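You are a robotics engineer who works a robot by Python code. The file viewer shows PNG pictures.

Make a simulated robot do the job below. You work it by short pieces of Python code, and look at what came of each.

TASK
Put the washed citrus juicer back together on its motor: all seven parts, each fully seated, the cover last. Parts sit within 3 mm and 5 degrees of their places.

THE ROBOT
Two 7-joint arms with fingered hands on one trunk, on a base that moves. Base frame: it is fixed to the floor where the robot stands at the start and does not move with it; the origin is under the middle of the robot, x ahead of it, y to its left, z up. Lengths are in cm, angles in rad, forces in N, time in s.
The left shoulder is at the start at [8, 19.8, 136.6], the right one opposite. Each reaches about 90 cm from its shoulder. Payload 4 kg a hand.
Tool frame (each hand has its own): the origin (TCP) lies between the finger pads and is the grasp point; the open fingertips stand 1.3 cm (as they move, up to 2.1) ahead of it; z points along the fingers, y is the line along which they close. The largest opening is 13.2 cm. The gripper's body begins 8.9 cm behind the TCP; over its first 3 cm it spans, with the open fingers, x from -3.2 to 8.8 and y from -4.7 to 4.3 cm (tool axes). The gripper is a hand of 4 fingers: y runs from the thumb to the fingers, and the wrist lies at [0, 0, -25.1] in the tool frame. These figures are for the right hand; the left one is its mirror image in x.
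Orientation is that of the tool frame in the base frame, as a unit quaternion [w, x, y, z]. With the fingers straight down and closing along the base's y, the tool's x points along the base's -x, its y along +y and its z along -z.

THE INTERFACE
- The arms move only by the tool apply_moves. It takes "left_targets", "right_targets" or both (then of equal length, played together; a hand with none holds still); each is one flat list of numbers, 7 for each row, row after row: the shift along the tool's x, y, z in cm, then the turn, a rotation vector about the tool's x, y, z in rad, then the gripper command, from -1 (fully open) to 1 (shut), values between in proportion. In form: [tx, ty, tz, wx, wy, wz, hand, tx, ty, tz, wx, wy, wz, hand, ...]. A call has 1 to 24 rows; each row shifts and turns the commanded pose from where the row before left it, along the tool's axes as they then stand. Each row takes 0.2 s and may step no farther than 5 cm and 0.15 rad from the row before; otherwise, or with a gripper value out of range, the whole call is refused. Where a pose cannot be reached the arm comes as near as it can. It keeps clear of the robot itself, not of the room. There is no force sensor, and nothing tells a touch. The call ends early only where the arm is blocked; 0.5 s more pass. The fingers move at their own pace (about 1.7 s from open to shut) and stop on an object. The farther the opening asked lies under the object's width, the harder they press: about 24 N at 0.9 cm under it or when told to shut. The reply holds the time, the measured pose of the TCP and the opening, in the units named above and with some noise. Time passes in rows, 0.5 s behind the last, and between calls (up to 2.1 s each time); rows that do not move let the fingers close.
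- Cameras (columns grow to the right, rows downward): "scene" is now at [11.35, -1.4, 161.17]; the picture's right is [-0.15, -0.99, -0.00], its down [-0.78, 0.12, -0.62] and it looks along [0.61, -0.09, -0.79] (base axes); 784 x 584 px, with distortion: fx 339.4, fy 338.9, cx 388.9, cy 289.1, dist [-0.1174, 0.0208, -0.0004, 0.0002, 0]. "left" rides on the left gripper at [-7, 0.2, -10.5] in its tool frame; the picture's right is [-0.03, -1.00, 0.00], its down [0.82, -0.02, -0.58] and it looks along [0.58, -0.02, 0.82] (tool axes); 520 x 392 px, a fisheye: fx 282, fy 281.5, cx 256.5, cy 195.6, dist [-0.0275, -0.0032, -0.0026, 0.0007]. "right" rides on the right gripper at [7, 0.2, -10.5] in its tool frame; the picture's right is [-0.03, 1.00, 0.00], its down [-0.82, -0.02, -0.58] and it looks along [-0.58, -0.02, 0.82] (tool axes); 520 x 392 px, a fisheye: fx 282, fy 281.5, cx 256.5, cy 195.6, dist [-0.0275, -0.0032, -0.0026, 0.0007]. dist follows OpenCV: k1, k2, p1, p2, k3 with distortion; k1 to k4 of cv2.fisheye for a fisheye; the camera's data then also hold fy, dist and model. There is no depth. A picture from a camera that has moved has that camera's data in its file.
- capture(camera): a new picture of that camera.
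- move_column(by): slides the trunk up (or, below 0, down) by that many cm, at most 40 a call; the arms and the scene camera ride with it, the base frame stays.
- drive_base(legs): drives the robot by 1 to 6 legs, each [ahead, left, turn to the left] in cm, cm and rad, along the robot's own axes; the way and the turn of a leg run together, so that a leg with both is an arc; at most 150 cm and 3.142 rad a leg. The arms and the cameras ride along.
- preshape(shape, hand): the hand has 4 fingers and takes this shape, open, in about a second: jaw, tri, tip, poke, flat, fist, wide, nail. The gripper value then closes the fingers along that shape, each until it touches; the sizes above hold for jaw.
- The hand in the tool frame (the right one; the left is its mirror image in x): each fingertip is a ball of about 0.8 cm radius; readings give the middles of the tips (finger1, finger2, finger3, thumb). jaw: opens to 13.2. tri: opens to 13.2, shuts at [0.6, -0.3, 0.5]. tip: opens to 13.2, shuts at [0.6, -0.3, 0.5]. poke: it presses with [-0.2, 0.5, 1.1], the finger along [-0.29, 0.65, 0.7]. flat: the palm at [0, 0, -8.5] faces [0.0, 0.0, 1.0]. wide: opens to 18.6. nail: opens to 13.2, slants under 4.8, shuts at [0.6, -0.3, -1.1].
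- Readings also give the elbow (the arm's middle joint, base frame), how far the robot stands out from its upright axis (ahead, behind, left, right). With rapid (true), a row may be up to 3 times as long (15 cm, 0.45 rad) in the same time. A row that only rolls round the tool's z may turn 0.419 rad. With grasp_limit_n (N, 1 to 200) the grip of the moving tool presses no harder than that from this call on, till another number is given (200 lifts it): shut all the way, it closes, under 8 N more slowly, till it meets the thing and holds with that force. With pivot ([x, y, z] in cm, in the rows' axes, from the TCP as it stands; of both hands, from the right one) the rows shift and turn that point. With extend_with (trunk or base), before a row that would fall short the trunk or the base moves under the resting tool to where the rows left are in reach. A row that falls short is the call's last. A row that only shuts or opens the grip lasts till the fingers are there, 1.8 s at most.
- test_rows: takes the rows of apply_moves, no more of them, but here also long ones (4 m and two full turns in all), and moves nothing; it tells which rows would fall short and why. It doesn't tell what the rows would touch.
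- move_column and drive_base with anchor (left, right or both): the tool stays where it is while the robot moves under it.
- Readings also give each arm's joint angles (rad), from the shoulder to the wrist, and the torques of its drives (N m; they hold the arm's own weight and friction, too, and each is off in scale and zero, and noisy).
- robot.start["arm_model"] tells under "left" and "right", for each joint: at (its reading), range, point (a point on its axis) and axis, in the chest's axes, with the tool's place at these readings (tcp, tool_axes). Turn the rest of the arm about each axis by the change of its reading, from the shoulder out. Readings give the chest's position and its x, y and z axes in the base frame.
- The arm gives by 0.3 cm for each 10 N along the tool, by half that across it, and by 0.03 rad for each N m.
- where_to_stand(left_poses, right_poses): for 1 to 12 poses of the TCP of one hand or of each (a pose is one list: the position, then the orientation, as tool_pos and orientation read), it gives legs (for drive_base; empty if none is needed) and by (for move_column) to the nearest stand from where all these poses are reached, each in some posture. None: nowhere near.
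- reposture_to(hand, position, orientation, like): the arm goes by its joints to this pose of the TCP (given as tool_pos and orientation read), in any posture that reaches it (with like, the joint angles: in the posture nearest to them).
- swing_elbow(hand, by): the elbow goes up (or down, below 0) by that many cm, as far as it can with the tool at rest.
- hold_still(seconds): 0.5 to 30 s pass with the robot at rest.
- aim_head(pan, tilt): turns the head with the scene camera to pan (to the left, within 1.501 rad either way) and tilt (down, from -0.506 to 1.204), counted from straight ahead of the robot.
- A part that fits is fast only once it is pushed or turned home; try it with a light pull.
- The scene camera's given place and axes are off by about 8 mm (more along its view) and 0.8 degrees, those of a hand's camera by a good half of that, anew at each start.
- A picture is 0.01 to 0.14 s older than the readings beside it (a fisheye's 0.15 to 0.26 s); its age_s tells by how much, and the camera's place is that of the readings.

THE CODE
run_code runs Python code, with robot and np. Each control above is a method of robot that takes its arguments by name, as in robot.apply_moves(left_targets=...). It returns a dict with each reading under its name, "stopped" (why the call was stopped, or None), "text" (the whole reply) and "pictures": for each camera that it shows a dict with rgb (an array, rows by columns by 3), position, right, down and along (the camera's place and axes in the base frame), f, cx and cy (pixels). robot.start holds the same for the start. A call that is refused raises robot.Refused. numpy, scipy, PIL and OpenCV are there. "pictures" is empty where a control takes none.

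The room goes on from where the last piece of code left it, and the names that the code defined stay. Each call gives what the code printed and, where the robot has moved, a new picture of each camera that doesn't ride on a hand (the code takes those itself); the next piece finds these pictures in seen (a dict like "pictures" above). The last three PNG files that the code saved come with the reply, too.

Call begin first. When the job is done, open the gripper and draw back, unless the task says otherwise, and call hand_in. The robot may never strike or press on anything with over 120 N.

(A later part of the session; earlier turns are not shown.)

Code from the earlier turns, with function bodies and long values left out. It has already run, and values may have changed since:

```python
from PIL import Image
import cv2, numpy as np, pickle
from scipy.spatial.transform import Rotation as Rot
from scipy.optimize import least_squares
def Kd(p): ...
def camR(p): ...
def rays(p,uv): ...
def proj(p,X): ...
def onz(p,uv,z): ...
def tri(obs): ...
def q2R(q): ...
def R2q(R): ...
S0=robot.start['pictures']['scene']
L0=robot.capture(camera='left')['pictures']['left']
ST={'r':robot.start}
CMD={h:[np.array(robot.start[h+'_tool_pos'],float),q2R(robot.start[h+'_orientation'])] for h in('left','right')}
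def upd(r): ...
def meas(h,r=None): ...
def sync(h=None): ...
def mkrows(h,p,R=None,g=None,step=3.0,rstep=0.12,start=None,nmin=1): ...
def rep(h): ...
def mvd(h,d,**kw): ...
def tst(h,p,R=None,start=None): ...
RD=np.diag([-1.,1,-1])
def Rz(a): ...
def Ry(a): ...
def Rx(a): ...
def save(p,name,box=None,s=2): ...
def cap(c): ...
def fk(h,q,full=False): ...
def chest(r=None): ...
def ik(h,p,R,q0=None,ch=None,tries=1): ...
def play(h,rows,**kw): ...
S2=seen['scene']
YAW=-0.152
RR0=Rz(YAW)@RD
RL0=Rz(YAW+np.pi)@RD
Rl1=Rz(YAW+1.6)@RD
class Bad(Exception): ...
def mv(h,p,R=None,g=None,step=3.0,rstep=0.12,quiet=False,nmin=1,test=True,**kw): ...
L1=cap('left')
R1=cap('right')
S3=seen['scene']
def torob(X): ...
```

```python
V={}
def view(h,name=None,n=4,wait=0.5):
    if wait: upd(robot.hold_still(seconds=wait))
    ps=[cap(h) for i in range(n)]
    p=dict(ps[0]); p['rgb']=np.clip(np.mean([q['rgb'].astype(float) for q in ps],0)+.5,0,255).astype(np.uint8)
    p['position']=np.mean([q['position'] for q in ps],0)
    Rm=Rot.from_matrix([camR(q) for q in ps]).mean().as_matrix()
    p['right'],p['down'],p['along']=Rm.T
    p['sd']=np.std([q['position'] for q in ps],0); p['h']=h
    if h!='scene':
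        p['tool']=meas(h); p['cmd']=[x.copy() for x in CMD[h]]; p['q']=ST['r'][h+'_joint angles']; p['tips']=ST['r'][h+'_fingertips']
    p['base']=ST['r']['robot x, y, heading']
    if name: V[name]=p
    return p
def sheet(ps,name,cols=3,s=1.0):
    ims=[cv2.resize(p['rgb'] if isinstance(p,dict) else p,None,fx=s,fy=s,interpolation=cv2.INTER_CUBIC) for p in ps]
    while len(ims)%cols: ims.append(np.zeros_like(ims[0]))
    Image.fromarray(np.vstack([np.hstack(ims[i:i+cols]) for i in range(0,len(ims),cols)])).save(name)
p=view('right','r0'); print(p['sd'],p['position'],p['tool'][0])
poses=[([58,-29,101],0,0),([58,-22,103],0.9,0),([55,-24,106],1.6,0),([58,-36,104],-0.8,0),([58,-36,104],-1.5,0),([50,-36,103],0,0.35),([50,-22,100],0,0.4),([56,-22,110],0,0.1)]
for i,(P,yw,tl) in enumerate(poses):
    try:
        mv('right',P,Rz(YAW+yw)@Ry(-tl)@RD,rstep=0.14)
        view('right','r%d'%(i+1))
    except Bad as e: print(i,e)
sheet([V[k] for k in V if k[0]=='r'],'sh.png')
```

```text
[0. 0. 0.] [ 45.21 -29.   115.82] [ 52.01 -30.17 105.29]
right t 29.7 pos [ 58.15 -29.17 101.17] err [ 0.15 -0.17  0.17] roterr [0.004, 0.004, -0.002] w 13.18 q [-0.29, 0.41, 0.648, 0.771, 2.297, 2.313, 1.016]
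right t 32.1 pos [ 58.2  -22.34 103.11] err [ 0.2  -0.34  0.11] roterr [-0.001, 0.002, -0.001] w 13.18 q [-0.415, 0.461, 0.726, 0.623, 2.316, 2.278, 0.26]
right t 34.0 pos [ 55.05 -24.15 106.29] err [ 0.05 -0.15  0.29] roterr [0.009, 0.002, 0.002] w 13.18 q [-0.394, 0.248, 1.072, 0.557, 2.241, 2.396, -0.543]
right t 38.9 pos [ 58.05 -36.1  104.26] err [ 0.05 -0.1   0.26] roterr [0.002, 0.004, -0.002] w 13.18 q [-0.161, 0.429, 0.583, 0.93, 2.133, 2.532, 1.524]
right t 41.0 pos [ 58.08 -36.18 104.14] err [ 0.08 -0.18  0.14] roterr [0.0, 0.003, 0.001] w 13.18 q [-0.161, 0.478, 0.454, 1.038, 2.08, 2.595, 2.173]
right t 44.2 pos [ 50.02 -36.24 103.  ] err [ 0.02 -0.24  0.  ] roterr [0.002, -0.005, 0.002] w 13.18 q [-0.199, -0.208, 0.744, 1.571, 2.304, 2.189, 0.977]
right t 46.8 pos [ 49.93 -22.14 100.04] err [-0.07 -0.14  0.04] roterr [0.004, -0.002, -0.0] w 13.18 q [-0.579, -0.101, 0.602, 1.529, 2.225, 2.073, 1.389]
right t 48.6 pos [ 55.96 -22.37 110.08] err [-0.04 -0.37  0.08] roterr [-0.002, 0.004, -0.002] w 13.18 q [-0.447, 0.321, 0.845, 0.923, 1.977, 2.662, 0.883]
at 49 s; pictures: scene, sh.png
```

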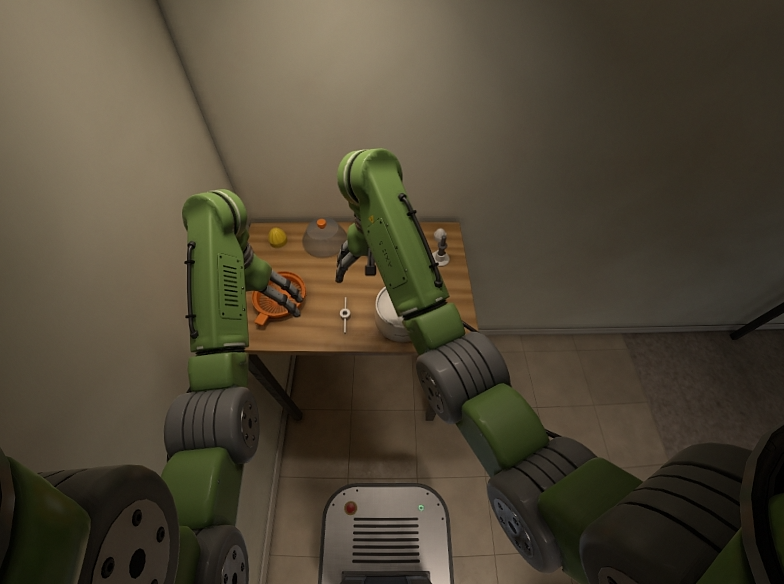

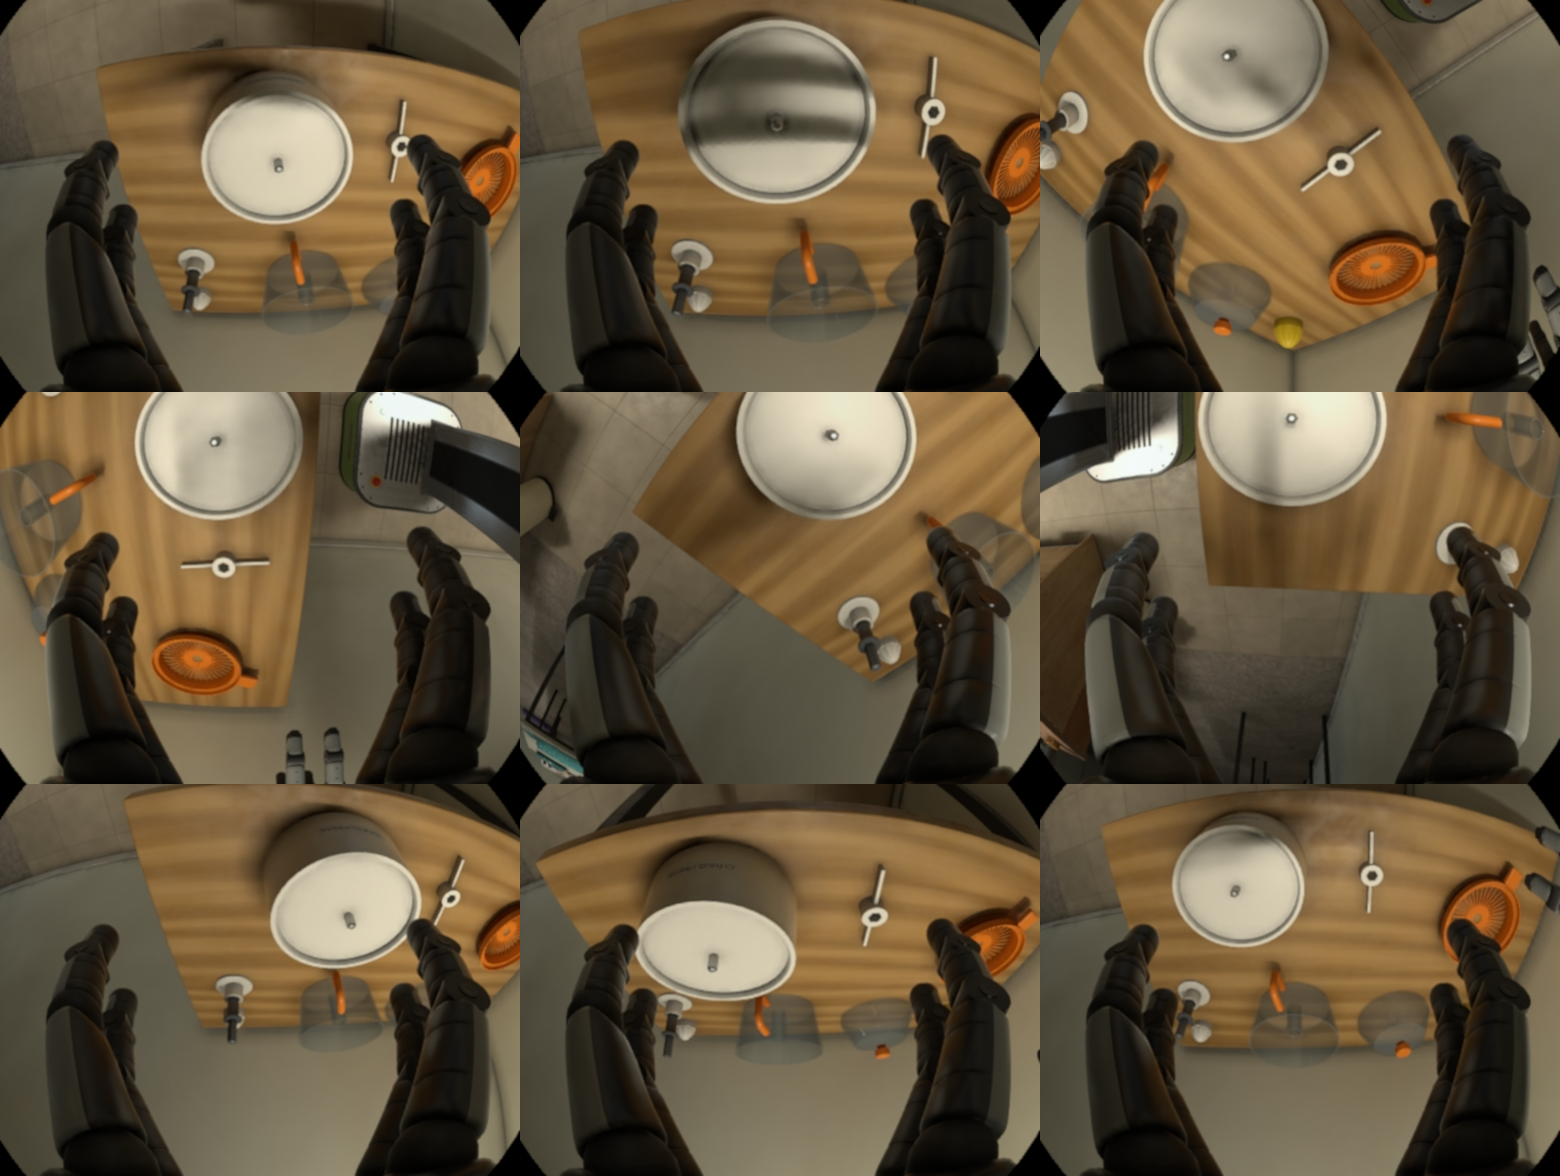

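```python
mv('right',[42,-52,105],RR0)
view('left','l0')
poses=[([66,2,100],0,0),([62,-12,98],0,0),([60,-14,102],-0.9,0),([56,-18,104],-1.5,0.1),([62,-3,102],0.7,0),([62,-3,103],1.4,0),([52,-16,99],-0.3,0.45),([57,-22,106],-0.5,0.2)]
for i,(P,yw,tl) in enumerate(poses):
    try:
        mv('left',P,Rz(YAW+yw)@Ry(-tl)@Rz(np.pi)@RD,rstep=0.14)
        view('left','l%d'%(i+1))
    except Bad as e: print(i,e)
sheet([V[k] for k in V if k[0]=='l'],'sh.png')
a=cap('left');b=cap('left');print(np.abs(a['rgb'].astype(int)-b['rgb']).mean())
```

```text
right t 52.5 pos [ 42.06 -52.13 105.15] err [ 0.06 -0.13  0.15] roterr [0.004, -0.0, -0.0] w 13.18 q [0.246, -0.356, 1.389, 0.93, 2.107, 2.569, 0.288]
left t 55.2 pos [66.07  2.12 99.72] err [ 0.07  0.12 -0.28] roterr [-0.008, 0.007, -0.004] w 13.19 q [0.152, 0.489, 0.574, 0.698, 2.372, 2.201, 0.639]
left t 57.3 pos [ 61.7  -12.03  97.66] err [-0.3  -0.03 -0.34] roterr [-0.006, 0.006, -0.004] w 13.19 q [-0.122, 0.375, 0.578, 0.826, 2.356, 2.227, 0.897]
left t 59.6 pos [ 59.82 -14.19 101.68] err [-0.18 -0.19 -0.32] roterr [-0.003, 0.006, -0.004] w 13.19 q [-0.173, 0.274, 0.834, 0.735, 2.276, 2.344, -0.03]
left t 62.1 pos [ 56.04 -18.11 103.96] err [ 0.04 -0.11 -0.04] roterr [0.001, 0.007, -0.003] w 13.19 q [-0.227, 0.108, 1.044, 0.756, 2.334, 2.403, -0.586]
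left t 66.4 pos [ 61.95  -2.95 101.56] err [-0.05  0.05 -0.44] roterr [-0.008, 0.008, 0.001] w 13.19 q [0.052, 0.335, 0.618, 0.955, 2.189, 2.471, 1.262]
left t 68.6 pos [ 61.85  -3.04 102.79] err [-0.15 -0.04 -0.21] roterr [-0.004, 0.005, -0.003] w 13.19 q [0.049, 0.368, 0.543, 1.052, 2.094, 2.585, 1.868]
left t 72.1 pos [ 52.09 -15.91  98.94] err [ 0.09  0.09 -0.06] roterr [-0.007, 0.004, -0.003] w 13.19 q [-0.251, -0.243, 0.572, 1.681, 2.562, 1.901, 0.916]
left t 73.9 pos [ 56.88 -21.96 105.74] err [-0.12  0.04 -0.26] roterr [-0.004, 0.007, -0.001] w 13.19 q [-0.314, 0.168, 0.742, 1.157, 2.288, 2.386, 0.501]
0.829318746729461
at 74 s; pictures: scene, sh.png
```

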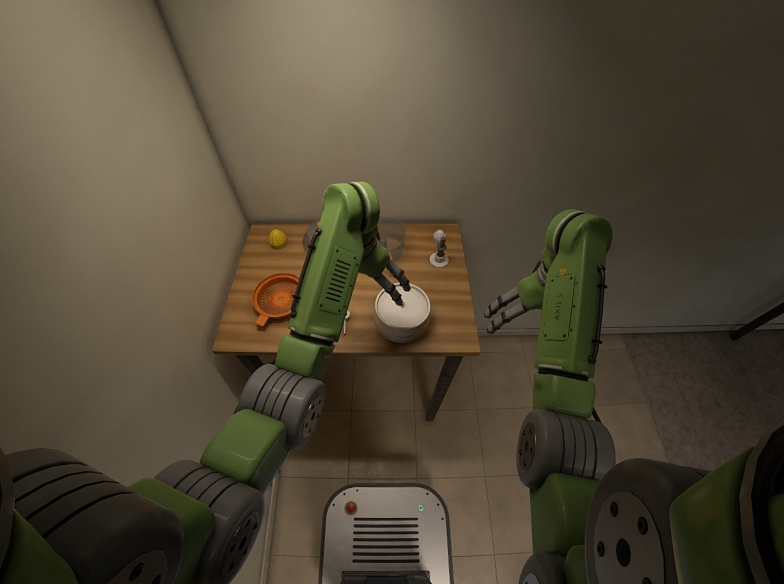

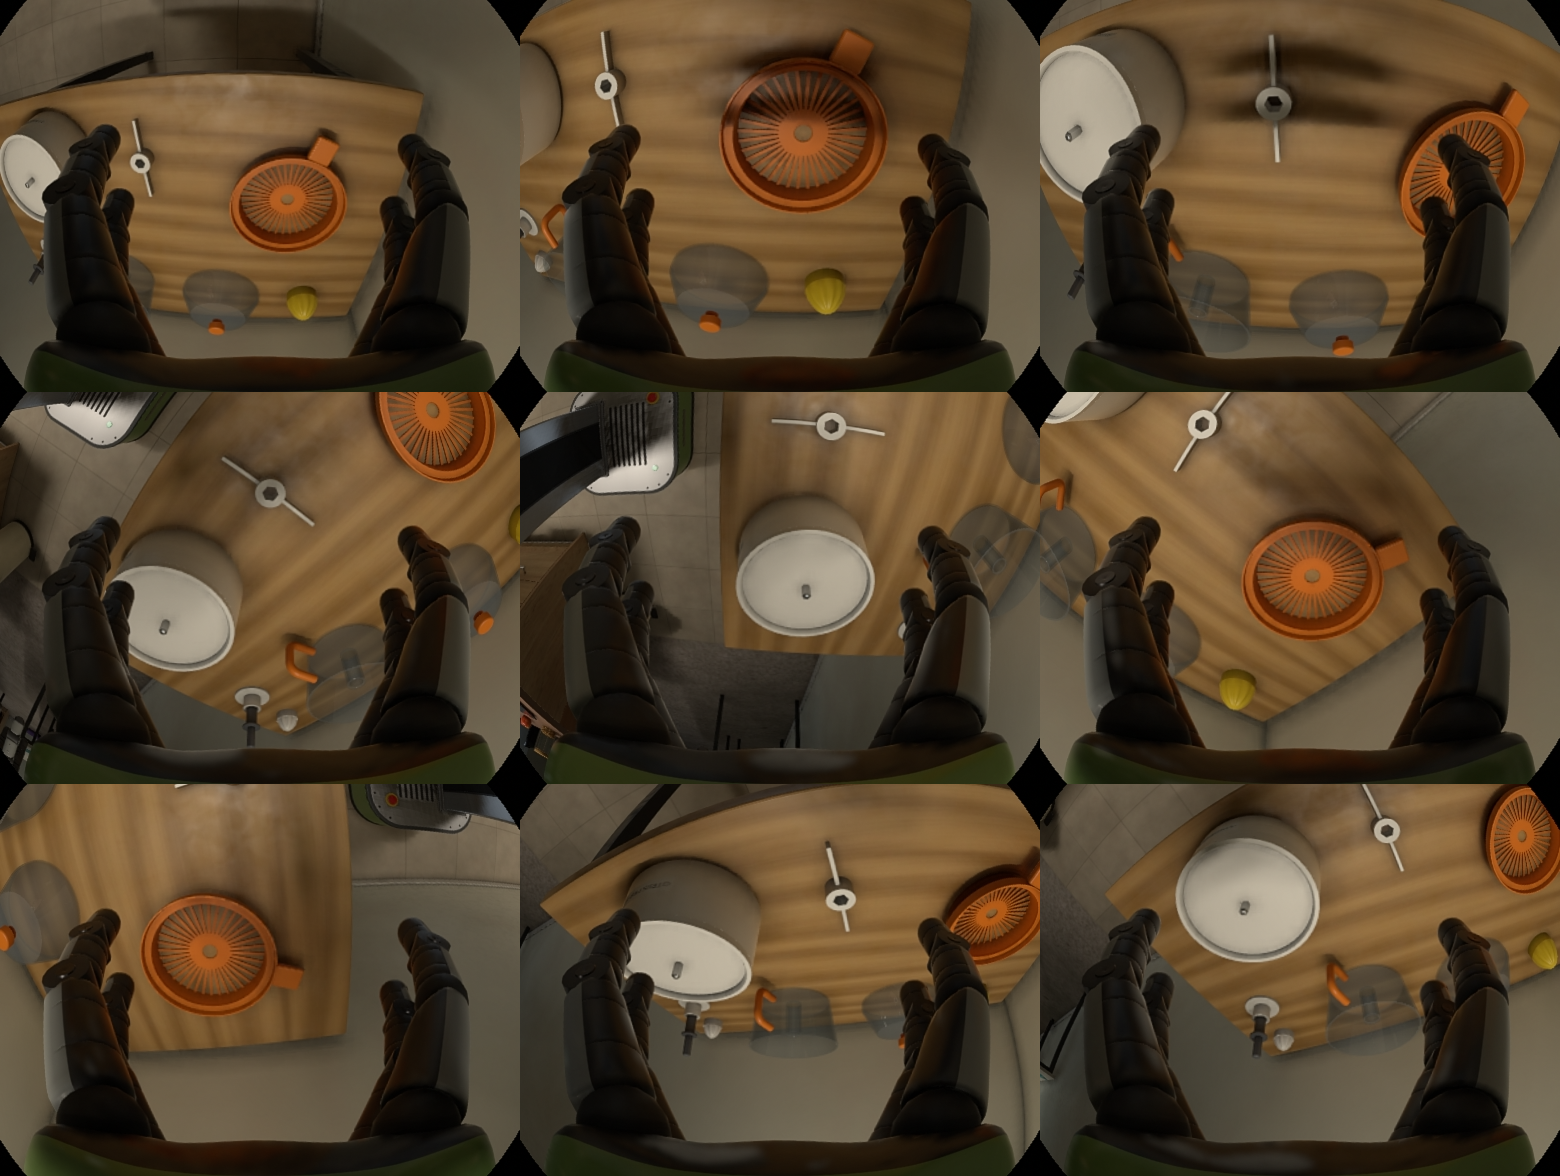

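```python
pickle.dump(V,open('V.pkl','wb'))
OB={'r0':dict(pad=(402,146.5),sh=(279,168),hole=(480.5,180.5),FR=(96.5,68),BR=(173,311)),
'r1':dict(pad=(413,111),sh=(257,124),hole=(501,163),FR=(59,30)),
'r2':dict(pad=(300,165),sh=(188,56),hole=(336,266),knob=(182,327),yel=(248,333),red=(396,6)),
'r3':dict(pad=(224,175),sh=(214,49),hole=(197,267),FL=(286,315),red=(376,89)),
'r4':dict(sh=(312,43),FR=(113,120),BR=(357,291)),
'r5':dict(sh=(251,26),FR=(169,192)),
'r6':dict(pad=(450,114),sh=(351,140),FR=(124,14),BR=(201,243)),
'r7':dict(pad=(355,133),sh=(192,184),FR=(16,78),knob=(362,268)),
'r8':dict(pad=(332,91),sh=(194,107),FR=(60,44),knob=(363,265)),
'l0':dict(pad=(139.5,163),sh=(27.5,185),hole=(287,199),knob=(216,327),yel=(302,302),FL=(423,94)),
'l1':dict(pad=(85,86),hole=(283,133),knob=(189,322),yel=(305,292)),
'l2':dict(pad=(234,104),sh=(30,137),knob=(303,346)),
'l3':dict(pad=(270,101),sh=(163,239),hole=(433,18),knob=(484,231)),
'l4':dict(pad=(311,34),sh=(286,204),FR=(205,255),red=(132,6)),
'l5':dict(pad=(162,33),hole=(272,184),yel=(197,298)),
'l6':dict(hole=(209,168),FL=(346,250),red=(392,16)),
'l7':dict(pad=(320,116),sh=(156,191),hole=(471,130),FR=(20,120)),
'l8':dict(pad=(346,47),sh=(203,128),hole=(482,52),FR=(65,108),yel=(503,167))}
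def crops(items,name,w=14,s=5,cols=10):
    ims=[]
    for p,uv,lab in items:
        M=np.array([[s,0,(w-uv[0])*s],[0,s,(w-uv[1])*s]],float)
        im=cv2.warpAffine(p['rgb'],M,(2*w*s,2*w*s),flags=cv2.INTER_CUBIC)
        cv2.drawMarker(im,(w*s,w*s),(255,0,0),cv2.MARKER_CROSS,9,1); cv2.putText(im,lab,(2,12),0,0.45,(0,255,255),1)
        ims.append(im)
    sheet(ims,name,cols)
CAL={'left':np.zeros(6),'right':np.zeros(6),'scene':np.zeros(6)}
def cal(p,c=None,d=None):
    c=CAL[p['h']] if c is None else c
    R=camR(p); q=dict(p); q['position']=p['position']+R@c[:3]; R=R@Rot.from_rotvec(c[3:6]).as_matrix()
    if d is not None: q['position']=q['position']+d[:3]; R=Rot.from_rotvec(d[3:]).as_matrix()@R
    q['right'],q['down'],q['along']=R.T; return q
names=sorted({k for o in OB.values() for k in o})
X0={n:tri([(V[v],o[n]) for v,o in OB.items() if n in o])[0] for n in names}
def res(x):
    cl={'left':x[:6],'right':x[6:12]};X=dict(zip(names,x[12:].reshape(-1,3)));out=[]
    for v,o in OB.items():
        p=cal(V[v],cl[V[v]['h']]); out.append((proj(p,[X[n] for n in o])-np.array(list(o.values()))).ravel())
    return np.r_[np.concatenate(out),x[:12]/np.array([.5,.5,.5,.01,.01,.01]*2)*0.5]
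x0=np.r_[np.zeros(12),np.array([X0[n] for n in names]).ravel()]
print('rms0',np.sqrt(np.mean(res(x0)**2)))
s=least_squares(res,x0,loss='soft_l1'); print('rms',np.sqrt(np.mean(s.fun**2)),np.round(s.x[:12],4).tolist())
XF=dict(zip(names,s.x[12:].reshape(-1,3)));print(XF)
CAL['left']=s.x[:6];CAL['right']=s.x[6:12]
crops([(V[v],proj(cal(V[v]),XF[n])[0],v+n) for n in ('pad','sh','hole','FR','FL','BR','red') for v,o in OB.items() if n in o],'sh.png')
```

```text
rms0 1.6518748980552518
rms 1.1034448792303597 [-0.0056, 0.5007, -0.1672, 0.0102, -0.0051, -0.0038, -0.3514, -0.0343, 0.3777, 0.0023, 0.0018, -0.0005]
{'BR': array([ 96.95, -57.79,  82.57]), 'FL': array([55.83, 22.49, 85.44]), 'FR': array([ 44.98, -48.27,  84.87]), 'hole': array([69.83,  3.94, 85.54]), 'knob': array([90.35, -9.85, 93.03]), 'pad': array([ 60.98, -14.06,  87.02]), 'red': array([21.17, -6.19, 36.85]), 'sh': array([ 58.06, -29.43,  93.32]), 'yel': array([92.88,  5.42, 87.16])}
at 74 s; pictures: sh.png
```

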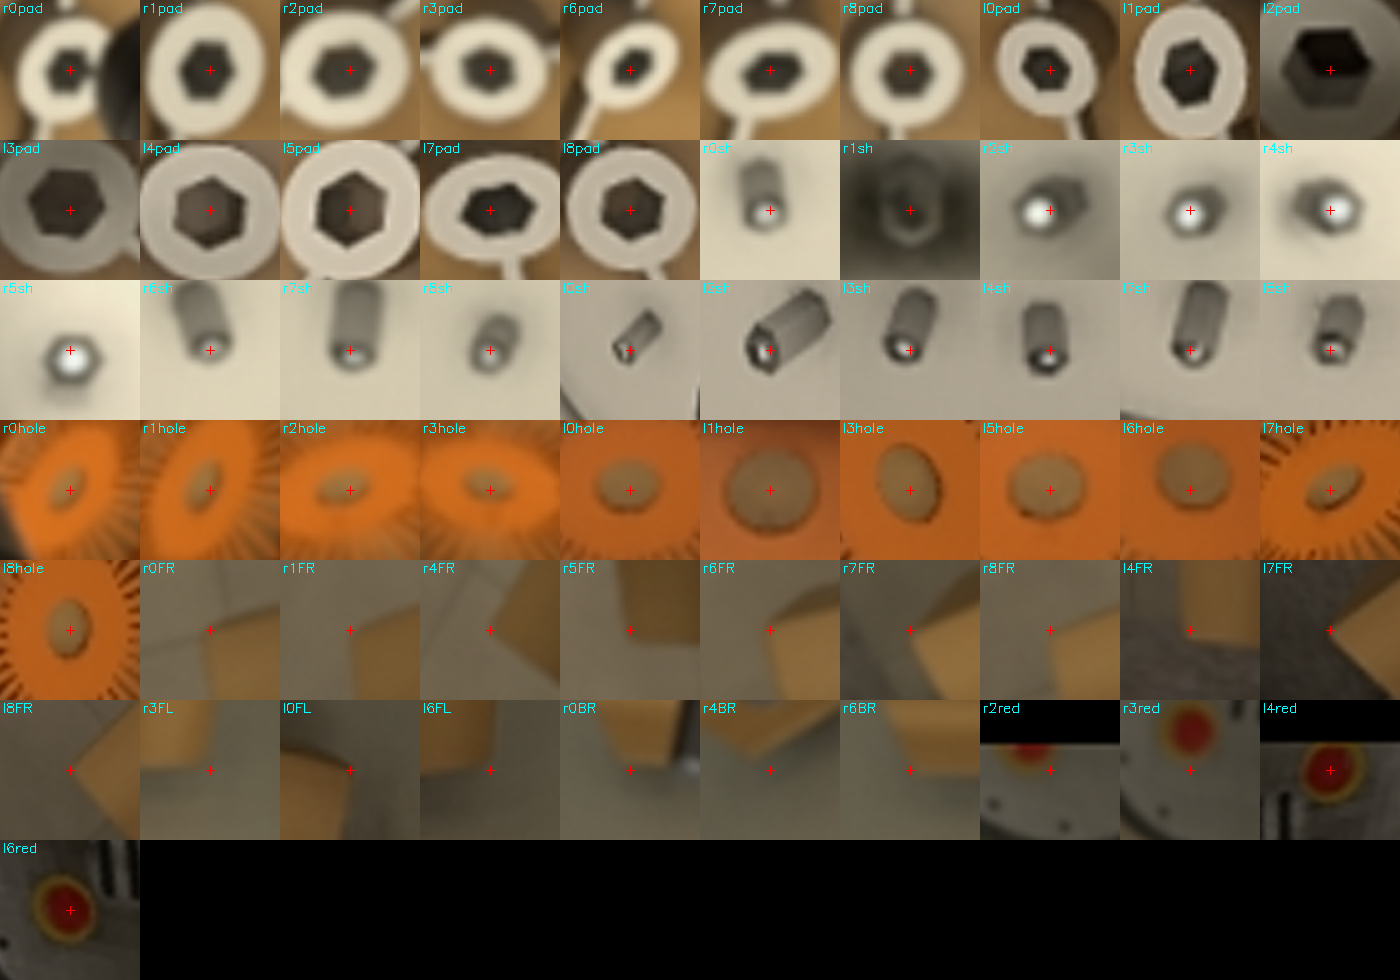

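```python
A=[];B=[];C_=[];D=[]
for i in range(8):
    r=upd(robot.hold_still(seconds=0.5)); p=cap('left')
    P,R=meas('left'); A.append(np.r_[P,Rot.from_matrix(R@CMD['left'][1].T).as_rotvec()*100])
    B.append(np.r_[R.T@(p['position']-P),Rot.from_matrix(R.T@camR(p)).as_rotvec()*100])
    Pk,Rk=fk('left',r['left_joint angles']);c,C=chest(); C_.append(np.r_[C@Pk+c-P,Rot.from_matrix(C@Rk@R.T).as_rotvec()*100])
    D.append(np.r_[p['position'],Rot.from_matrix(camR(p)@CMD['left'][1].T).as_rotvec()*100])
for M in (A,B,C_,D): print(np.array(M)); print('sd',np.std(M,0))
for k,p in V.items():
    P,R=p['tool']; print(k,R.T@(p['position']-P),Rot.from_matrix(R.T@camR(p)).as_rotvec()*100)
```

```text
[[ 56.79 -21.97 106.19  -0.67   0.57   0.06]
 [ 56.79 -21.97 106.19  -0.67   0.57   0.06]
 [ 56.8  -21.97 106.18  -0.67   0.57   0.06]
 [ 56.8  -21.97 106.18  -0.67   0.57   0.06]
 [ 56.8  -21.97 106.18  -0.67   0.57   0.06]
 [ 56.8  -21.97 106.18  -0.67   0.57   0.06]
 [ 56.8  -21.97 106.18  -0.67   0.57   0.06]
 [ 56.8  -21.97 106.18  -0.67   0.57   0.06]]
sd [0. 0. 0. 0. 0. 0.]
[[  -6.88    0.11  -10.37  -47.71   49.05 -153.92]
 [  -6.87    0.11  -10.37  -47.71   49.04 -153.93]
 [  -6.88    0.12  -10.38  -47.7    49.04 -153.93]
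 [  -6.88    0.12  -10.38  -47.7    49.04 -153.93]
 [  -6.88    0.12  -10.38  -47.7    49.04 -153.93]
 [  -6.88    0.12  -10.38  -47.7    49.04 -153.93]
 [  -6.88    0.12  -10.38  -47.7    49.04 -153.93]
 [  -6.88    0.12  -10.38  -47.71   49.04 -153.93]]
sd [0. 0. 0. 0. 0. 0.]
[[-0.07  0.12 -0.03 -0.14 -0.06 -0.28]
 [-0.06  0.12 -0.03 -0.14 -0.06 -0.28]
 [-0.08  0.12 -0.02 -0.14 -0.05 -0.28]
 [-0.08  0.12 -0.02 -0.14 -0.05 -0.28]
 [-0.08  0.12 -0.02 -0.14 -0.05 -0.28]
 [-0.08  0.12 -0.02 -0.14 -0.05 -0.28]
 [-0.08  0.12 -0.02 -0.14 -0.05 -0.28]
 [-0.08  0.12 -0.02 -0.14 -0.05 -0.28]]
sd [0. 0. 0. 0. 0. 0.]
[[ 49.77 -16.66 114.99 -91.4    8.82 141.75]
 [ 49.78 -16.67 114.99 -91.39   8.82 141.75]
 [ 49.78 -16.67 114.99 -91.39   8.82 141.75]
 [ 49.78 -16.67 114.99 -91.39   8.82 141.75]
 [ 49.78 -16.67 114.99 -91.39   8.82 141.75]
 [ 49.78 -16.67 114.99 -91.39   8.82 141.75]
 [ 49.78 -16.67 114.99 -91.39   8.82 141.75]
 [ 49.78 -16.67 114.99 -91.39   8.82 141.75]]
sd [0. 0. 0. 0. 0. 0.]
r0 [  6.88   0.19 -10.54] [-47.42 -49.07 154.18]
r1 [  6.88   0.2  -10.32] [-47.85 -49.   153.91]
r2 [  6.98   0.02 -10.51] [-47.75 -49.06 154.11]
r3 [  6.98   0.17 -10.46] [-47.65 -49.03 154.24]
r4 [  6.99   0.27 -10.35] [-47.93 -48.81 154.13]
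r5 [  6.83   0.18 -10.64] [-47.9  -48.92 154.37]
r6 [  7.01   0.08 -10.5 ] [-47.72 -49.25 154.2 ]
r7 [  6.95   0.22 -10.39] [-47.79 -48.94 154.16]
r8 [  6.8    0.21 -10.53] [-47.5  -49.14 154.24]
l0 [ -6.84   0.14 -10.55] [ -47.89   49.06 -154.31]
l1 [ -6.86   0.11 -10.6 ] [ -47.9    49.17 -154.25]
l2 [ -6.99   0.3  -10.63] [ -47.76   49.42 -154.12]
l3 [ -6.92   0.26 -10.65] [ -47.38   48.75 -154.09]
l4 [ -6.8    0.3  -10.65] [ -47.98   49.21 -154.  ]
l5 [ -6.91   0.28 -10.56] [ -47.98   49.23 -153.96]
l6 [ -7.12   0.2  -10.61] [ -47.51   49.25 -154.05]
l7 [ -6.89   0.2  -10.5 ] [ -47.63   48.89 -154.05]
l8 [ -6.87   0.11 -10.38] [ -47.71   49.   -153.92]
at 78 s; pictures: scene
```

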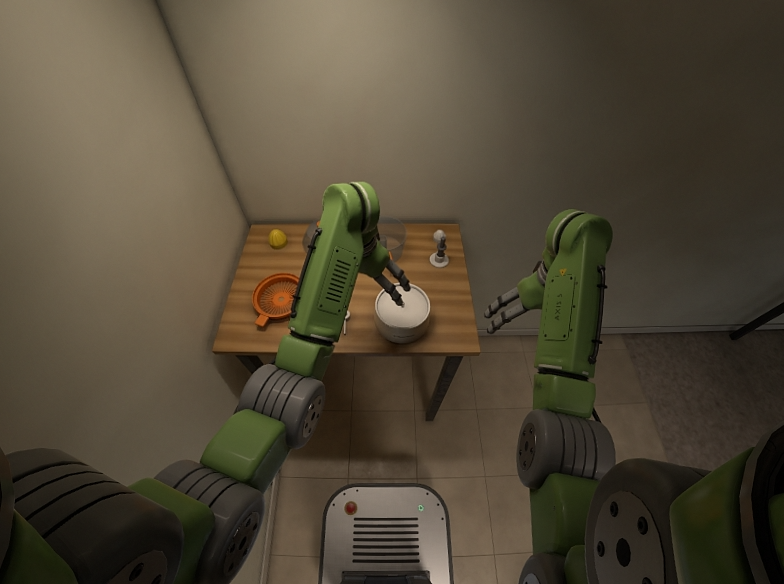

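```python
from scipy.ndimage import map_coordinates, gaussian_filter, gaussian_filter1d
print({k:p['base'] for k,p in V.items()})
def circ(c,r,n=72,a0=0,a1=2*np.pi,R=np.eye(3)):
    a=np.linspace(a0,a1,n,endpoint=False); return np.array(c)+np.c_[r*np.cos(a),r*np.sin(a),0*a]@R.T
def draw(p,curves,name=None,box=None,s=3,pts=None,gam=1.0,dots=True):
    im=p['rgb']
    if gam!=1: im=(255*(im/255.)**gam).astype(np.uint8)
    if box is None: box=(0,0,im.shape[1],im.shape[0])
    M=np.array([[s,0,-box[0]*s],[0,s,-box[1]*s]],float)
    im=cv2.warpAffine(im,M,(int((box[2]-box[0])*s),int((box[3]-box[1])*s)),flags=cv2.INTER_CUBIC)
    cols=[(255,0,0),(0,255,0),(0,200,255),(255,0,255),(255,255,0),(0,0,255)]
    for i,c in enumerate(curves):
        uv=(proj(p,c)-box[:2])*s
        for u in uv:
            if np.all(np.abs(u)<1e4): cv2.circle(im,(int(round(u[0])),int(round(u[1]))),1,cols[i%6],-1)
    if pts is not None:
        for u in (np.array(pts)-box[:2])*s: cv2.circle(im,(int(round(u[0])),int(round(u[1]))),1,(255,255,0),-1)
    if name: Image.fromarray(im).save(name)
    return im
def around(p,X,w):
    u=proj(p,X)[0]; return (int(u[0]-w),int(u[1]-w),int(u[0]-w)+2*w,int(u[1]-w)+2*w)
# rim of motor, first guess from a few clicks
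def fitcirc(obs,c0,r0):
    def f(x):
        out=[]
        for p,uv in obs:
            P=onz(p,uv,x[2]); d=np.linalg.norm(P-p['position'],axis=1)
            out.append((np.hypot(P[:,0]-x[0],P[:,1]-x[1])-x[3])*p['f']/d)
        return np.concatenate(out)
    s=least_squares(f,[*c0,r0],loss='soft_l1'); return s.x,np.sqrt(np.mean(s.fun**2))
print(fitcirc([(cal(V['r0']),[(201,157),(353,157),(277,223),(277,93)]),(cal(V['r7']),[(117,165),(277,175),(200,216),(200,117)]),(cal(V['l4']),[(216,190),(355,190),(286,244),(286,137)])],[58,-29.4,92],7))
ims=[draw(cal(V[k]),[circ([58.06,-29.43,91.9],7.0)],box=around(cal(V[k]),[58,-29.4,91],105),s=3.5) for k in ('r1','l4','l7','l8')]
sheet(ims,'sh.png',2)
```

```text
{'r0': [0.17, -15.91, -0.152], 'r1': [0.17, -15.91, -0.152], 'r2': [0.17, -15.91, -0.152], 'r3': [0.17, -15.91, -0.152], 'r4': [0.17, -15.91, -0.152], 'r5': [0.17, -15.91, -0.152], 'r6': [0.17, -15.91, -0.152], 'r7': [0.17, -15.91, -0.152], 'r8': [0.17, -15.91, -0.152], 'l0': [0.17, -15.91, -0.152], 'l1': [0.17, -15.91, -0.152], 'l2': [0.17, -15.91, -0.152], 'l3': [0.17, -15.91, -0.152], 'l4': [0.17, -15.91, -0.152], 'l5': [0.17, -15.91, -0.152], 'l6': [0.17, -15.91, -0.152], 'l7': [0.17, -15.91, -0.152], 'l8': [0.17, -15.91, -0.152]}
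(array([ 58.1 , -29.45,  92.68,   7.14]), np.float64(1.8372831834017977))
at 78 s; pictures: sh.png
```

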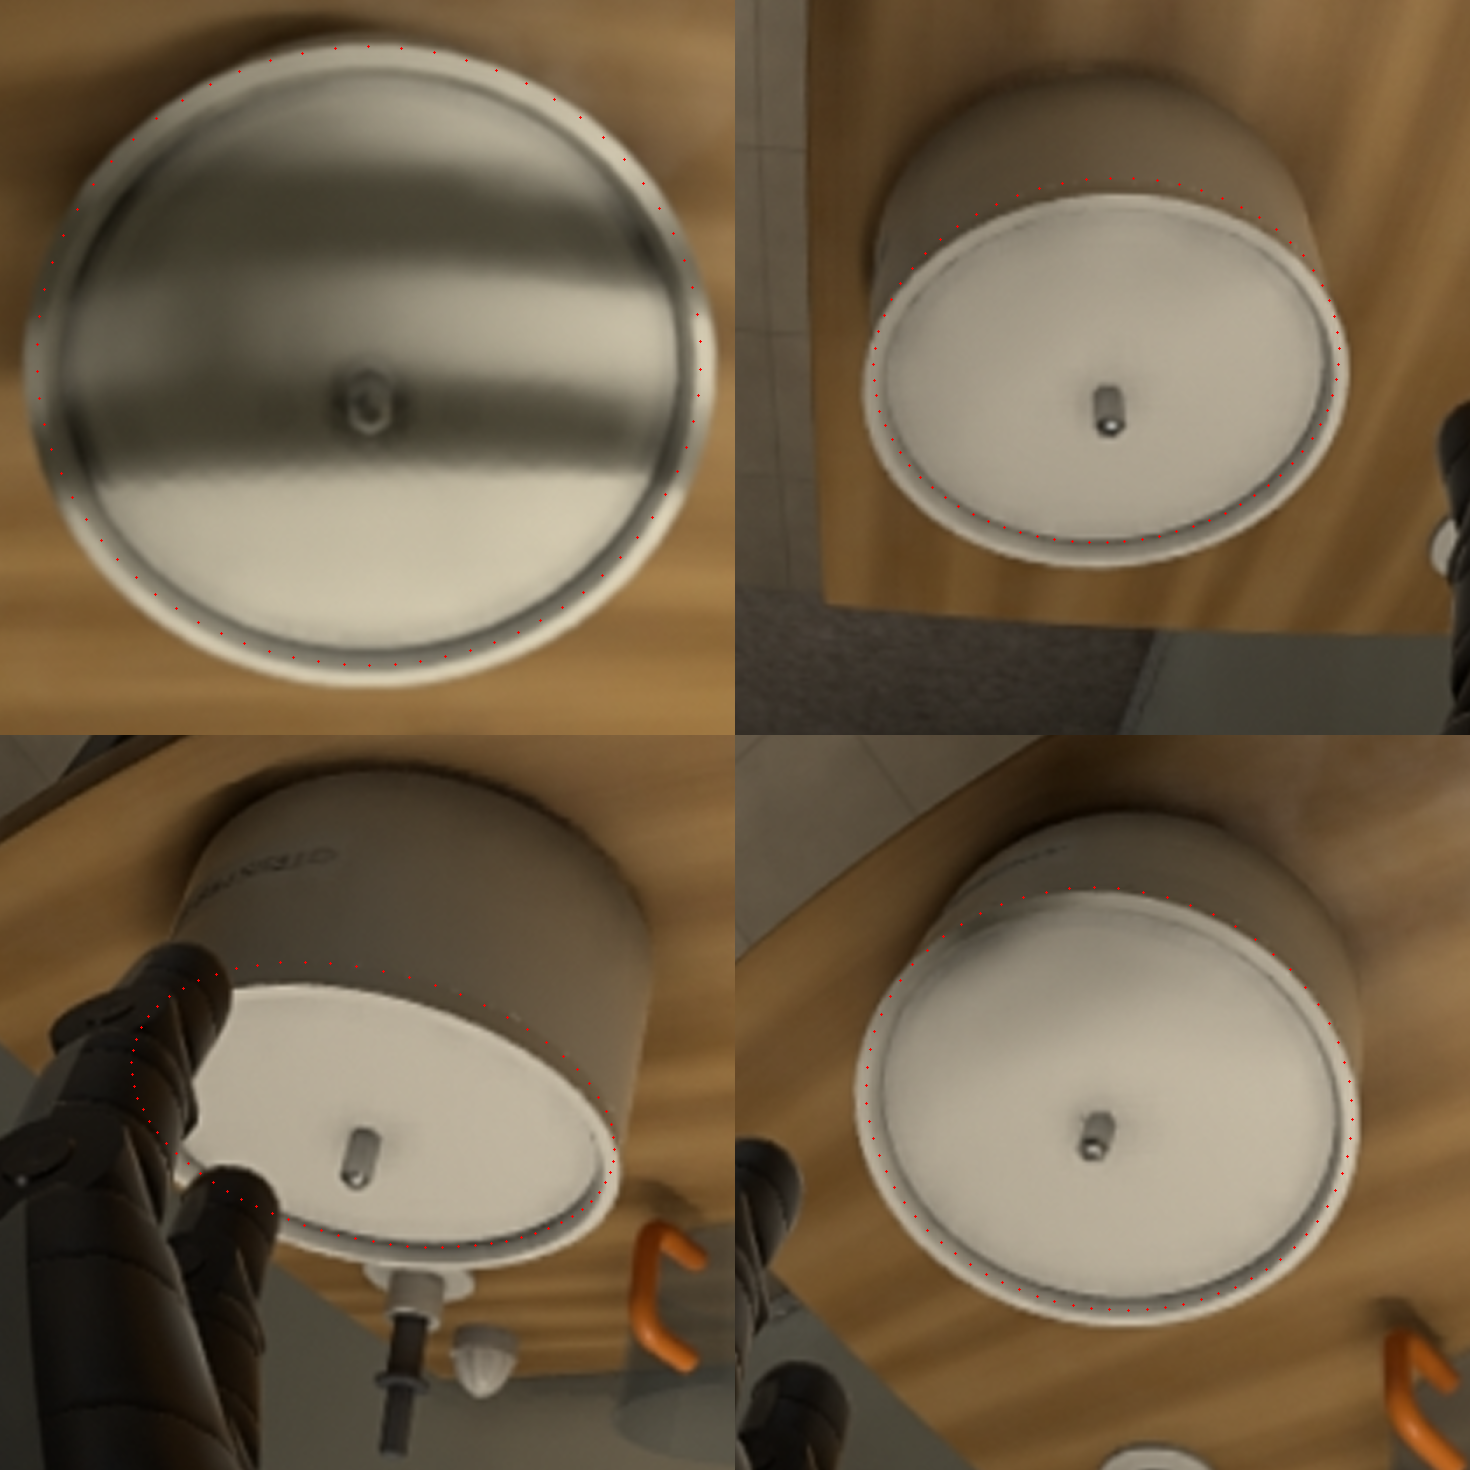

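```python
def chan(p,k):
    im=p['rgb'].astype(float)
    if k=='b': return im[...,2]
    if k=='v': return im.mean(2)
    if k=='or': return 255*(im[...,0]-im[...,1])/(im.sum(2)+20)*2
    if k=='wood': return 255*(im[...,0]-im[...,2])/(im.sum(2)+20)*2
def edges(p,P,Pout,k='b',pol=-1,w=4,thr=6,mask=None,sg=0.7):
    # P curve points, Pout a little outside; pol -1: falls going outward
    I=gaussian_filter(chan(p,k),sg); uv=proj(p,P)
    tg=np.gradient(uv,axis=0); n=np.c_[tg[:,1],-tg[:,0]]; n/=np.linalg.norm(n,axis=1)[:,None]+1e-9
    n*=np.sign(((proj(p,Pout)-uv)*n).sum(1))[:,None]
    t=np.arange(-w-1,w+1.01,.25); out=[]; H,W=I.shape
    for u,nn in zip(uv,n):
        xy=u+t[:,None]*nn
        if xy.min()<2 or xy[:,0].max()>W-3 or xy[:,1].max()>H-3: continue
        if p['model']=='fisheye' and np.hypot(*(u-[256.5,195.6]))>285: continue
        if mask is not None and mask[xy[:,1].astype(int),xy[:,0].astype(int)].any(): continue
        pr=map_coordinates(I,[xy[:,1],xy[:,0]],order=3 if 0 else 1); g=gaussian_filter1d(pr,2,order=1)*4
        g=np.abs(g) if pol==0 else g*pol
        i=np.argmax(g[4:-4])+4
        if g[i]<thr or i in(4,len(g)-5): continue
        d=0.5*(g[i-1]-g[i+1])/(g[i-1]-2*g[i]+g[i+1]-1e-9)
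        out.append(u+(t[i]+d*.25)*nn)
    return np.array(out).reshape(-1,2)
FM={}
for h,k in (('right','r'),('left','l')):
    st=np.array([p['rgb'].astype(float) for kk,p in V.items() if kk[0]==k and len(kk)==2])
    m=(np.median(st.mean(3),0)<52)&(st.mean(3).max(0)<95); m=cv2.morphologyEx(m.astype(np.uint8),cv2.MORPH_OPEN,np.ones((3,3))); m=cv2.morphologyEx(m,cv2.MORPH_CLOSE,np.ones((15,15)))
    FM[h]=cv2.dilate(m,np.ones((9,9)))>0
CI={'rim':[58.1,-29.45,92.68,7.14],'hub':[60.98,-14.06,87.02,1.35],'hole':[69.83,3.94,85.5,0.75],'str':[69.83,3.94,87.7,7.0]}
SP={'rim':('b',-1,4,6),'hub':('b',-1,3,6),'hole':('or',1,3,5)}
def getE(keys):
    E={}
    for v in keys:
        p=cal(V[v],d=DV.get(v))
        for n,(k,pol,w,thr) in SP.items():
            c=CI[n]; N=72 if c[3]>3 else 24
            e=edges(p,circ(c[:3],c[3],N),circ(c[:3],c[3]+.1,N),k,pol,w,thr,FM[p['h']])
            if len(e)>N/4: E[v,n]=e
    return E
DV={}
keys=[k for k in V if len(k)==2]
def cres(p,uv,c):
    P=onz(p,uv,c[2]); d=P-c[:3]; d[:,2]=0; d/=np.linalg.norm(d,axis=1)[:,None]
    Q=np.array(c[:3])+d*c[3]; T=np.c_[-d[:,1],d[:,0],0*d[:,0]]
    u=proj(p,Q); t=proj(p,Q+T*.01)-u; t/=np.linalg.norm(t,axis=1)[:,None]
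    return (uv-u)[:,0]*t[:,1]-(uv-u)[:,1]*t[:,0]
for it in range(3):
    E=getE(keys); cn=list(SP)
    def f(x):
        cl={'left':x[:6],'right':x[6:12]};cc=dict(zip(cn,x[12:].reshape(-1,4)))
        return np.r_[np.concatenate([cres(cal(V[v],cl[V[v]['h']]),e,cc[n]) for (v,n),e in E.items()]),x[:12]/np.array([.5,.5,.5,.01,.01,.01]*2)]
    s=least_squares(f,np.r_[CAL['left'],CAL['right'],np.ravel([CI[n] for n in cn])],loss='soft_l1',f_scale=.5,x_scale=[1,1,1,.03,.03,.03]*2+[1]*12,max_nfev=30)
    CAL['left']=s.x[:6];CAL['right']=s.x[6:12];CI.update(zip(cn,s.x[12:].reshape(-1,4)))
    print(np.sqrt(np.mean(s.fun**2)),np.median(np.abs(s.fun)),np.round(s.x[:12],4).tolist(),CI)
for (v,n),e in E.items():
    p=cal(V[v]); c=CI[n]
    s=least_squares(lambda x:cres(p,e,np.r_[c[:2]+x[:2],c[2:]]),[0,0],loss='soft_l1',f_scale=.3)
    print(v,n,len(e),s.x,round(float(np.median(np.abs(s.fun))),2))
```

```text
0.7455296291548388 0.46235877226002153 [0.0225, 0.4164, 0.0102, 0.0099, -0.0059, -0.0063, -0.3294, -0.0823, 0.4278, 0.0039, 0.0007, 0.0008] {'rim': array([ 58.07, -29.47,  92.59,   7.12]), 'hub': array([ 60.99, -14.09,  86.91,   1.41]), 'hole': array([69.9 ,  3.94, 85.08,  0.76]), 'str': [69.83, 3.94, 87.7, 7.0]}
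0.755941997431232 0.46800326722908653 [0.02, 0.411, 0.0151, 0.0099, -0.0059, -0.0064, -0.3229, -0.0831, 0.4382, 0.0041, 0.0006, 0.0007] {'rim': array([ 58.07, -29.46,  92.58,   7.12]), 'hub': array([ 60.99, -14.1 ,  86.9 ,   1.41]), 'hole': array([69.87,  3.92, 85.1 ,  0.75]), 'str': [69.83, 3.94, 87.7, 7.0]}
0.7559025430577743 0.4680745893093933 [0.0208, 0.4125, 0.0139, 0.0099, -0.0059, -0.0064, -0.3258, -0.0816, 0.4363, 0.0041, 0.0007, 0.0007] {'rim': array([ 58.07, -29.46,  92.58,   7.12]), 'hub': array([ 60.99, -14.1 ,  86.91,   1.41]), 'hole': array([69.88,  3.92, 85.1 ,  0.75]), 'str': [69.83, 3.94, 87.7, 7.0]}
r0 rim 66 [-0.03 -0.06] 0.3
r0 hub 15 [-0.01 -0.02] 0.06
r0 hole 24 [0.03 0.07] 0.15
r1 rim 63 [0.   0.02] 0.61
r1 hub 24 [-0.02 -0.04] 0.1
r1 hole 24 [-0.08 -0.11] 0.24
r2 rim 51 [ 0.05 -0.09] 0.15
r2 hub 24 [ 0.07 -0.09] 0.11
r2 hole 24 [ 0.1  -0.08] 0.1
r3 rim 50 [-0.02  0.02] 0.11
r3 hub 24 [ 0.04 -0.04] 0.09
r3 hole 24 [ 0.06 -0.14] 0.15
r4 rim 48 [0.03 0.13] 0.23
r5 rim 44 [ 0.03 -0.15] 0.24
r6 rim 65 [-0.14  0.01] 0.23
r6 hub 24 [-0.09  0.08] 0.18
r6 hole 24 [0.05 0.25] 0.15
r7 rim 63 [0.05 0.07] 0.08
r7 hub 24 [0.09 0.11] 0.13
r8 rim 69 [ 0.05 -0.01] 0.1
r8 hub 24 [ 0.06 -0.04] 0.06
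r8 hole 16 [ 0.09 -0.05] 0.03
l0 rim 32 [-0.01 -0.14] 0.27
l0 hub 24 [-0.03 -0.07] 0.07
l0 hole 24 [-0.06 -0.02] 0.13
l1 hub 24 [ 0.11 -0.01] 0.06
l1 hole 24 [0.06 0.03] 0.55
l2 rim 27 [-0.01 -0.02] 0.08
l2 hub 21 [-0.03 -0.01] 0.06
l3 rim 49 [-0.14  0.07] 0.07
l3 hub 23 [-0.16  0.1 ] 0.11
l3 hole 24 [-0.11  0.15] 0.18
l4 rim 72 [-0.08 -0.13] 0.29
l4 hub 24 [-0.06 -0.07] 0.07
l5 hub 24 [0.02 0.05] 0.1
l5 hole 24 [ 0.03 -0.  ] 0.29
l6 hole 24 [-0.15 -0.17] 0.33
l7 rim 44 [0.09 0.1 ] 0.12
l7 hub 24 [0.09 0.11] 0.07
l7 hole 24 [0.12 0.16] 0.14
l8 rim 68 [0.   0.06] 0.5
l8 hub 24 [-0.01  0.01] 0.13
l8 hole 24 [-0.05 -0.04] 0.12
at 78 s; pictures: none, as the robot has not moved
```

```python
MNT={}
for h,k in (('right','r'),('left','l')):
    ps=[V[v] for v in keys if v[0]==k]
    MNT[h]=(np.mean([p['tool'][1].T@(p['position']-p['tool'][0]) for p in ps],0),Rot.from_matrix([p['tool'][1].T@camR(p) for p in ps]).mean().as_matrix())
    print(h,MNT[h])
def srcpose(p,src):
    t,M=MNT[p['h']]
    if src=='cam': R=camR(p)@M.T; return p['position']-R@t,R
    if src=='tool': return p['tool']
    if src=='cmd': return p['cmd']
    if src=='fk':
        c,C=p.get('chest',CH0); P,R=fk(p['h'],p['q']); u,_,vt=np.linalg.svd(C@R); return C@P+c,u@vt
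    L=[srcpose(p,s) for s in src]; return np.mean([l[0] for l in L],0),Rot.from_matrix([l[1] for l in L]).mean().as_matrix()
CH0=chest()
def withsrc(p,src):
    P,R=srcpose(p,src);t,M=MNT[p['h']];q=dict(p);q['position']=P+R@t;q['right'],q['down'],q['along']=(R@M).T;q['T']=(P,R);return q
for src in ('cam','tool','cmd','fk',('cam','tool'),('cam','tool','fk')):
    W={v:withsrc(V[v],src) for v in keys}
    def f(x):
        cl={'left':x[:6],'right':x[6:12]};cc=dict(zip(cn,x[12:].reshape(-1,4)))
        return np.r_[np.concatenate([cres(cal(W[v],cl[V[v]['h']]),e,cc[n]) for (v,n),e in E.items()]),x[:12]/np.array([.5,.5,.5,.01,.01,.01]*2)]
    s=least_squares(f,np.r_[CAL['left'],CAL['right'],np.ravel([CI[n] for n in cn])],loss='soft_l1',f_scale=.5,x_scale=[1,1,1,.03,.03,.03]*2+[1]*12,max_nfev=20)
    print(src,np.sqrt(np.mean(s.fun**2)),np.median(np.abs(s.fun)),np.round(s.x[:12],4).tolist(),s.x[12:])
```

```text
right (array([  6.92,   0.17, -10.47]), array([[-0.03, -0.82, -0.58],
       [ 1.  , -0.02, -0.02],
       [ 0.  , -0.58,  0.82]]))
left (array([ -6.91,   0.21, -10.57]), array([[-0.03,  0.82,  0.58],
       [-1.  , -0.02, -0.02],
       [-0.  , -0.58,  0.82]]))
cam 0.755902560055976 0.4681009992715179 [0.0208, 0.4125, 0.0139, 0.0099, -0.0059, -0.0064, -0.3258, -0.0816, 0.4363, 0.0041, 0.0007, 0.0007] [ 58.07 -29.46  92.58   7.12  60.99 -14.1   86.91   1.41  69.88   3.92  85.1    0.75]
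tool 0.555533066036677 0.3405949342003045 [-0.0421, 0.4789, -0.1555, 0.0074, -0.0048, -0.0042, -0.2985, -0.0254, 0.2304, 0.0015, 0.0005, -0.0004] [ 58.02 -29.43  92.81   7.13  60.95 -14.06  87.17   1.41  69.77   3.86  85.48   0.76]
cmd 1.0811844231757335 0.6111860488113432 [-0.0242, 0.1072, -0.0033, -0.0004, -0.0075, 0.0013, -0.4484, 0.0866, 0.0563, 0.0009, -0.0015, 0.0115] [ 58.02 -29.33  92.7    7.16  61.07 -13.96  87.15   1.42  70.03   3.89  85.6    0.77]
fk 1.2176336694596663 0.6513488512476708 [-0.0075, 0.4688, 0.2082, 0.0142, -0.0102, -0.0037, -0.5715, -0.4716, 0.7293, -0.0017, 0.0065, 0.0074] [ 57.87 -29.45  93.03   7.05  60.88 -14.14  87.34   1.42  69.82   3.84  85.59   0.77]
('cam', 'tool') 0.5265547307262406 0.31883706227545944 [0.0101, 0.4647, -0.0636, 0.0093, -0.006, -0.0058, -0.3221, -0.0628, 0.3511, 0.0026, 0.0009, 0.0003] [ 58.05 -29.45  92.7    7.12  60.98 -14.08  87.03   1.41  69.81   3.89  85.28   0.75]
('cam', 'tool', 'fk') 0.5977833334711063 0.35838118359355897 [-0.0015, 0.4356, 0.0364, 0.0101, -0.0072, -0.0054, -0.4068, -0.2309, 0.4797, 0.0002, 0.003, 0.0023] [ 57.99 -29.45  92.79   7.09  60.94 -14.1   87.13   1.41  69.81   3.87  85.39   0.76]
at 78 s; pictures: none, as the robot has not moved
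```

```python
SRC=('cam','tool')
W={v:withsrc(V[v],SRC) for v in keys}
s=least_squares(f,np.r_[CAL['left'],CAL['right'],np.ravel([CI[n] for n in cn])],loss='soft_l1',f_scale=.5,x_scale=[1,1,1,.03,.03,.03]*2+[1]*12,max_nfev=20)
CAL['left']=s.x[:6];CAL['right']=s.x[6:12];CI.update(zip(cn,s.x[12:].reshape(-1,4)))
def C(k):
    p=V[k] if isinstance(k,str) else k
    return cal(withsrc(p,SRC)) if p['h']!='scene' else cal(p)
def RL(yw=0,tl=0): return Rz(YAW+yw)@Ry(-tl)@Rz(np.pi)@RD
def RR(yw=0,tl=0): return Rz(YAW+yw)@Ry(-tl)@RD
mv('left',[54,-15,107],RL(-0.3,0.3))
r=upd(robot.drive_base(legs=[[18,0,0]])); sync(); print(r['robot x, y, heading'],meas('left')[0],meas('right')[0])
view('left','a0')
mv('left',[76,-24,104],RL(-0.3,0.2)); view('left','a1')
sheet([np.rot90(V[k]['rgb'],2).copy() for k in ('a0','a1')],'sh.png',1,2)
```

```text
left t 79.6 pos [ 53.8  -15.   107.07] err [-0.2   0.    0.07] roterr [-0.01, 0.005, -0.005] w 13.19 q [-0.213, -0.12, 0.848, 1.477, 2.232, 2.452, 0.552]
[18.34, -18.83, -0.153] [ 72.15 -17.98 106.8 ] [ 60.57 -55.05 104.98]
left t 83.5 pos [ 75.89 -23.82 104.24] err [-0.11  0.18  0.24] roterr [0.003, 0.002, 0.0] w 13.19 q [-0.312, 0.192, 0.665, 1.197, 2.26, 2.354, 0.707]
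at 84 s; pictures: scene, sh.png
```

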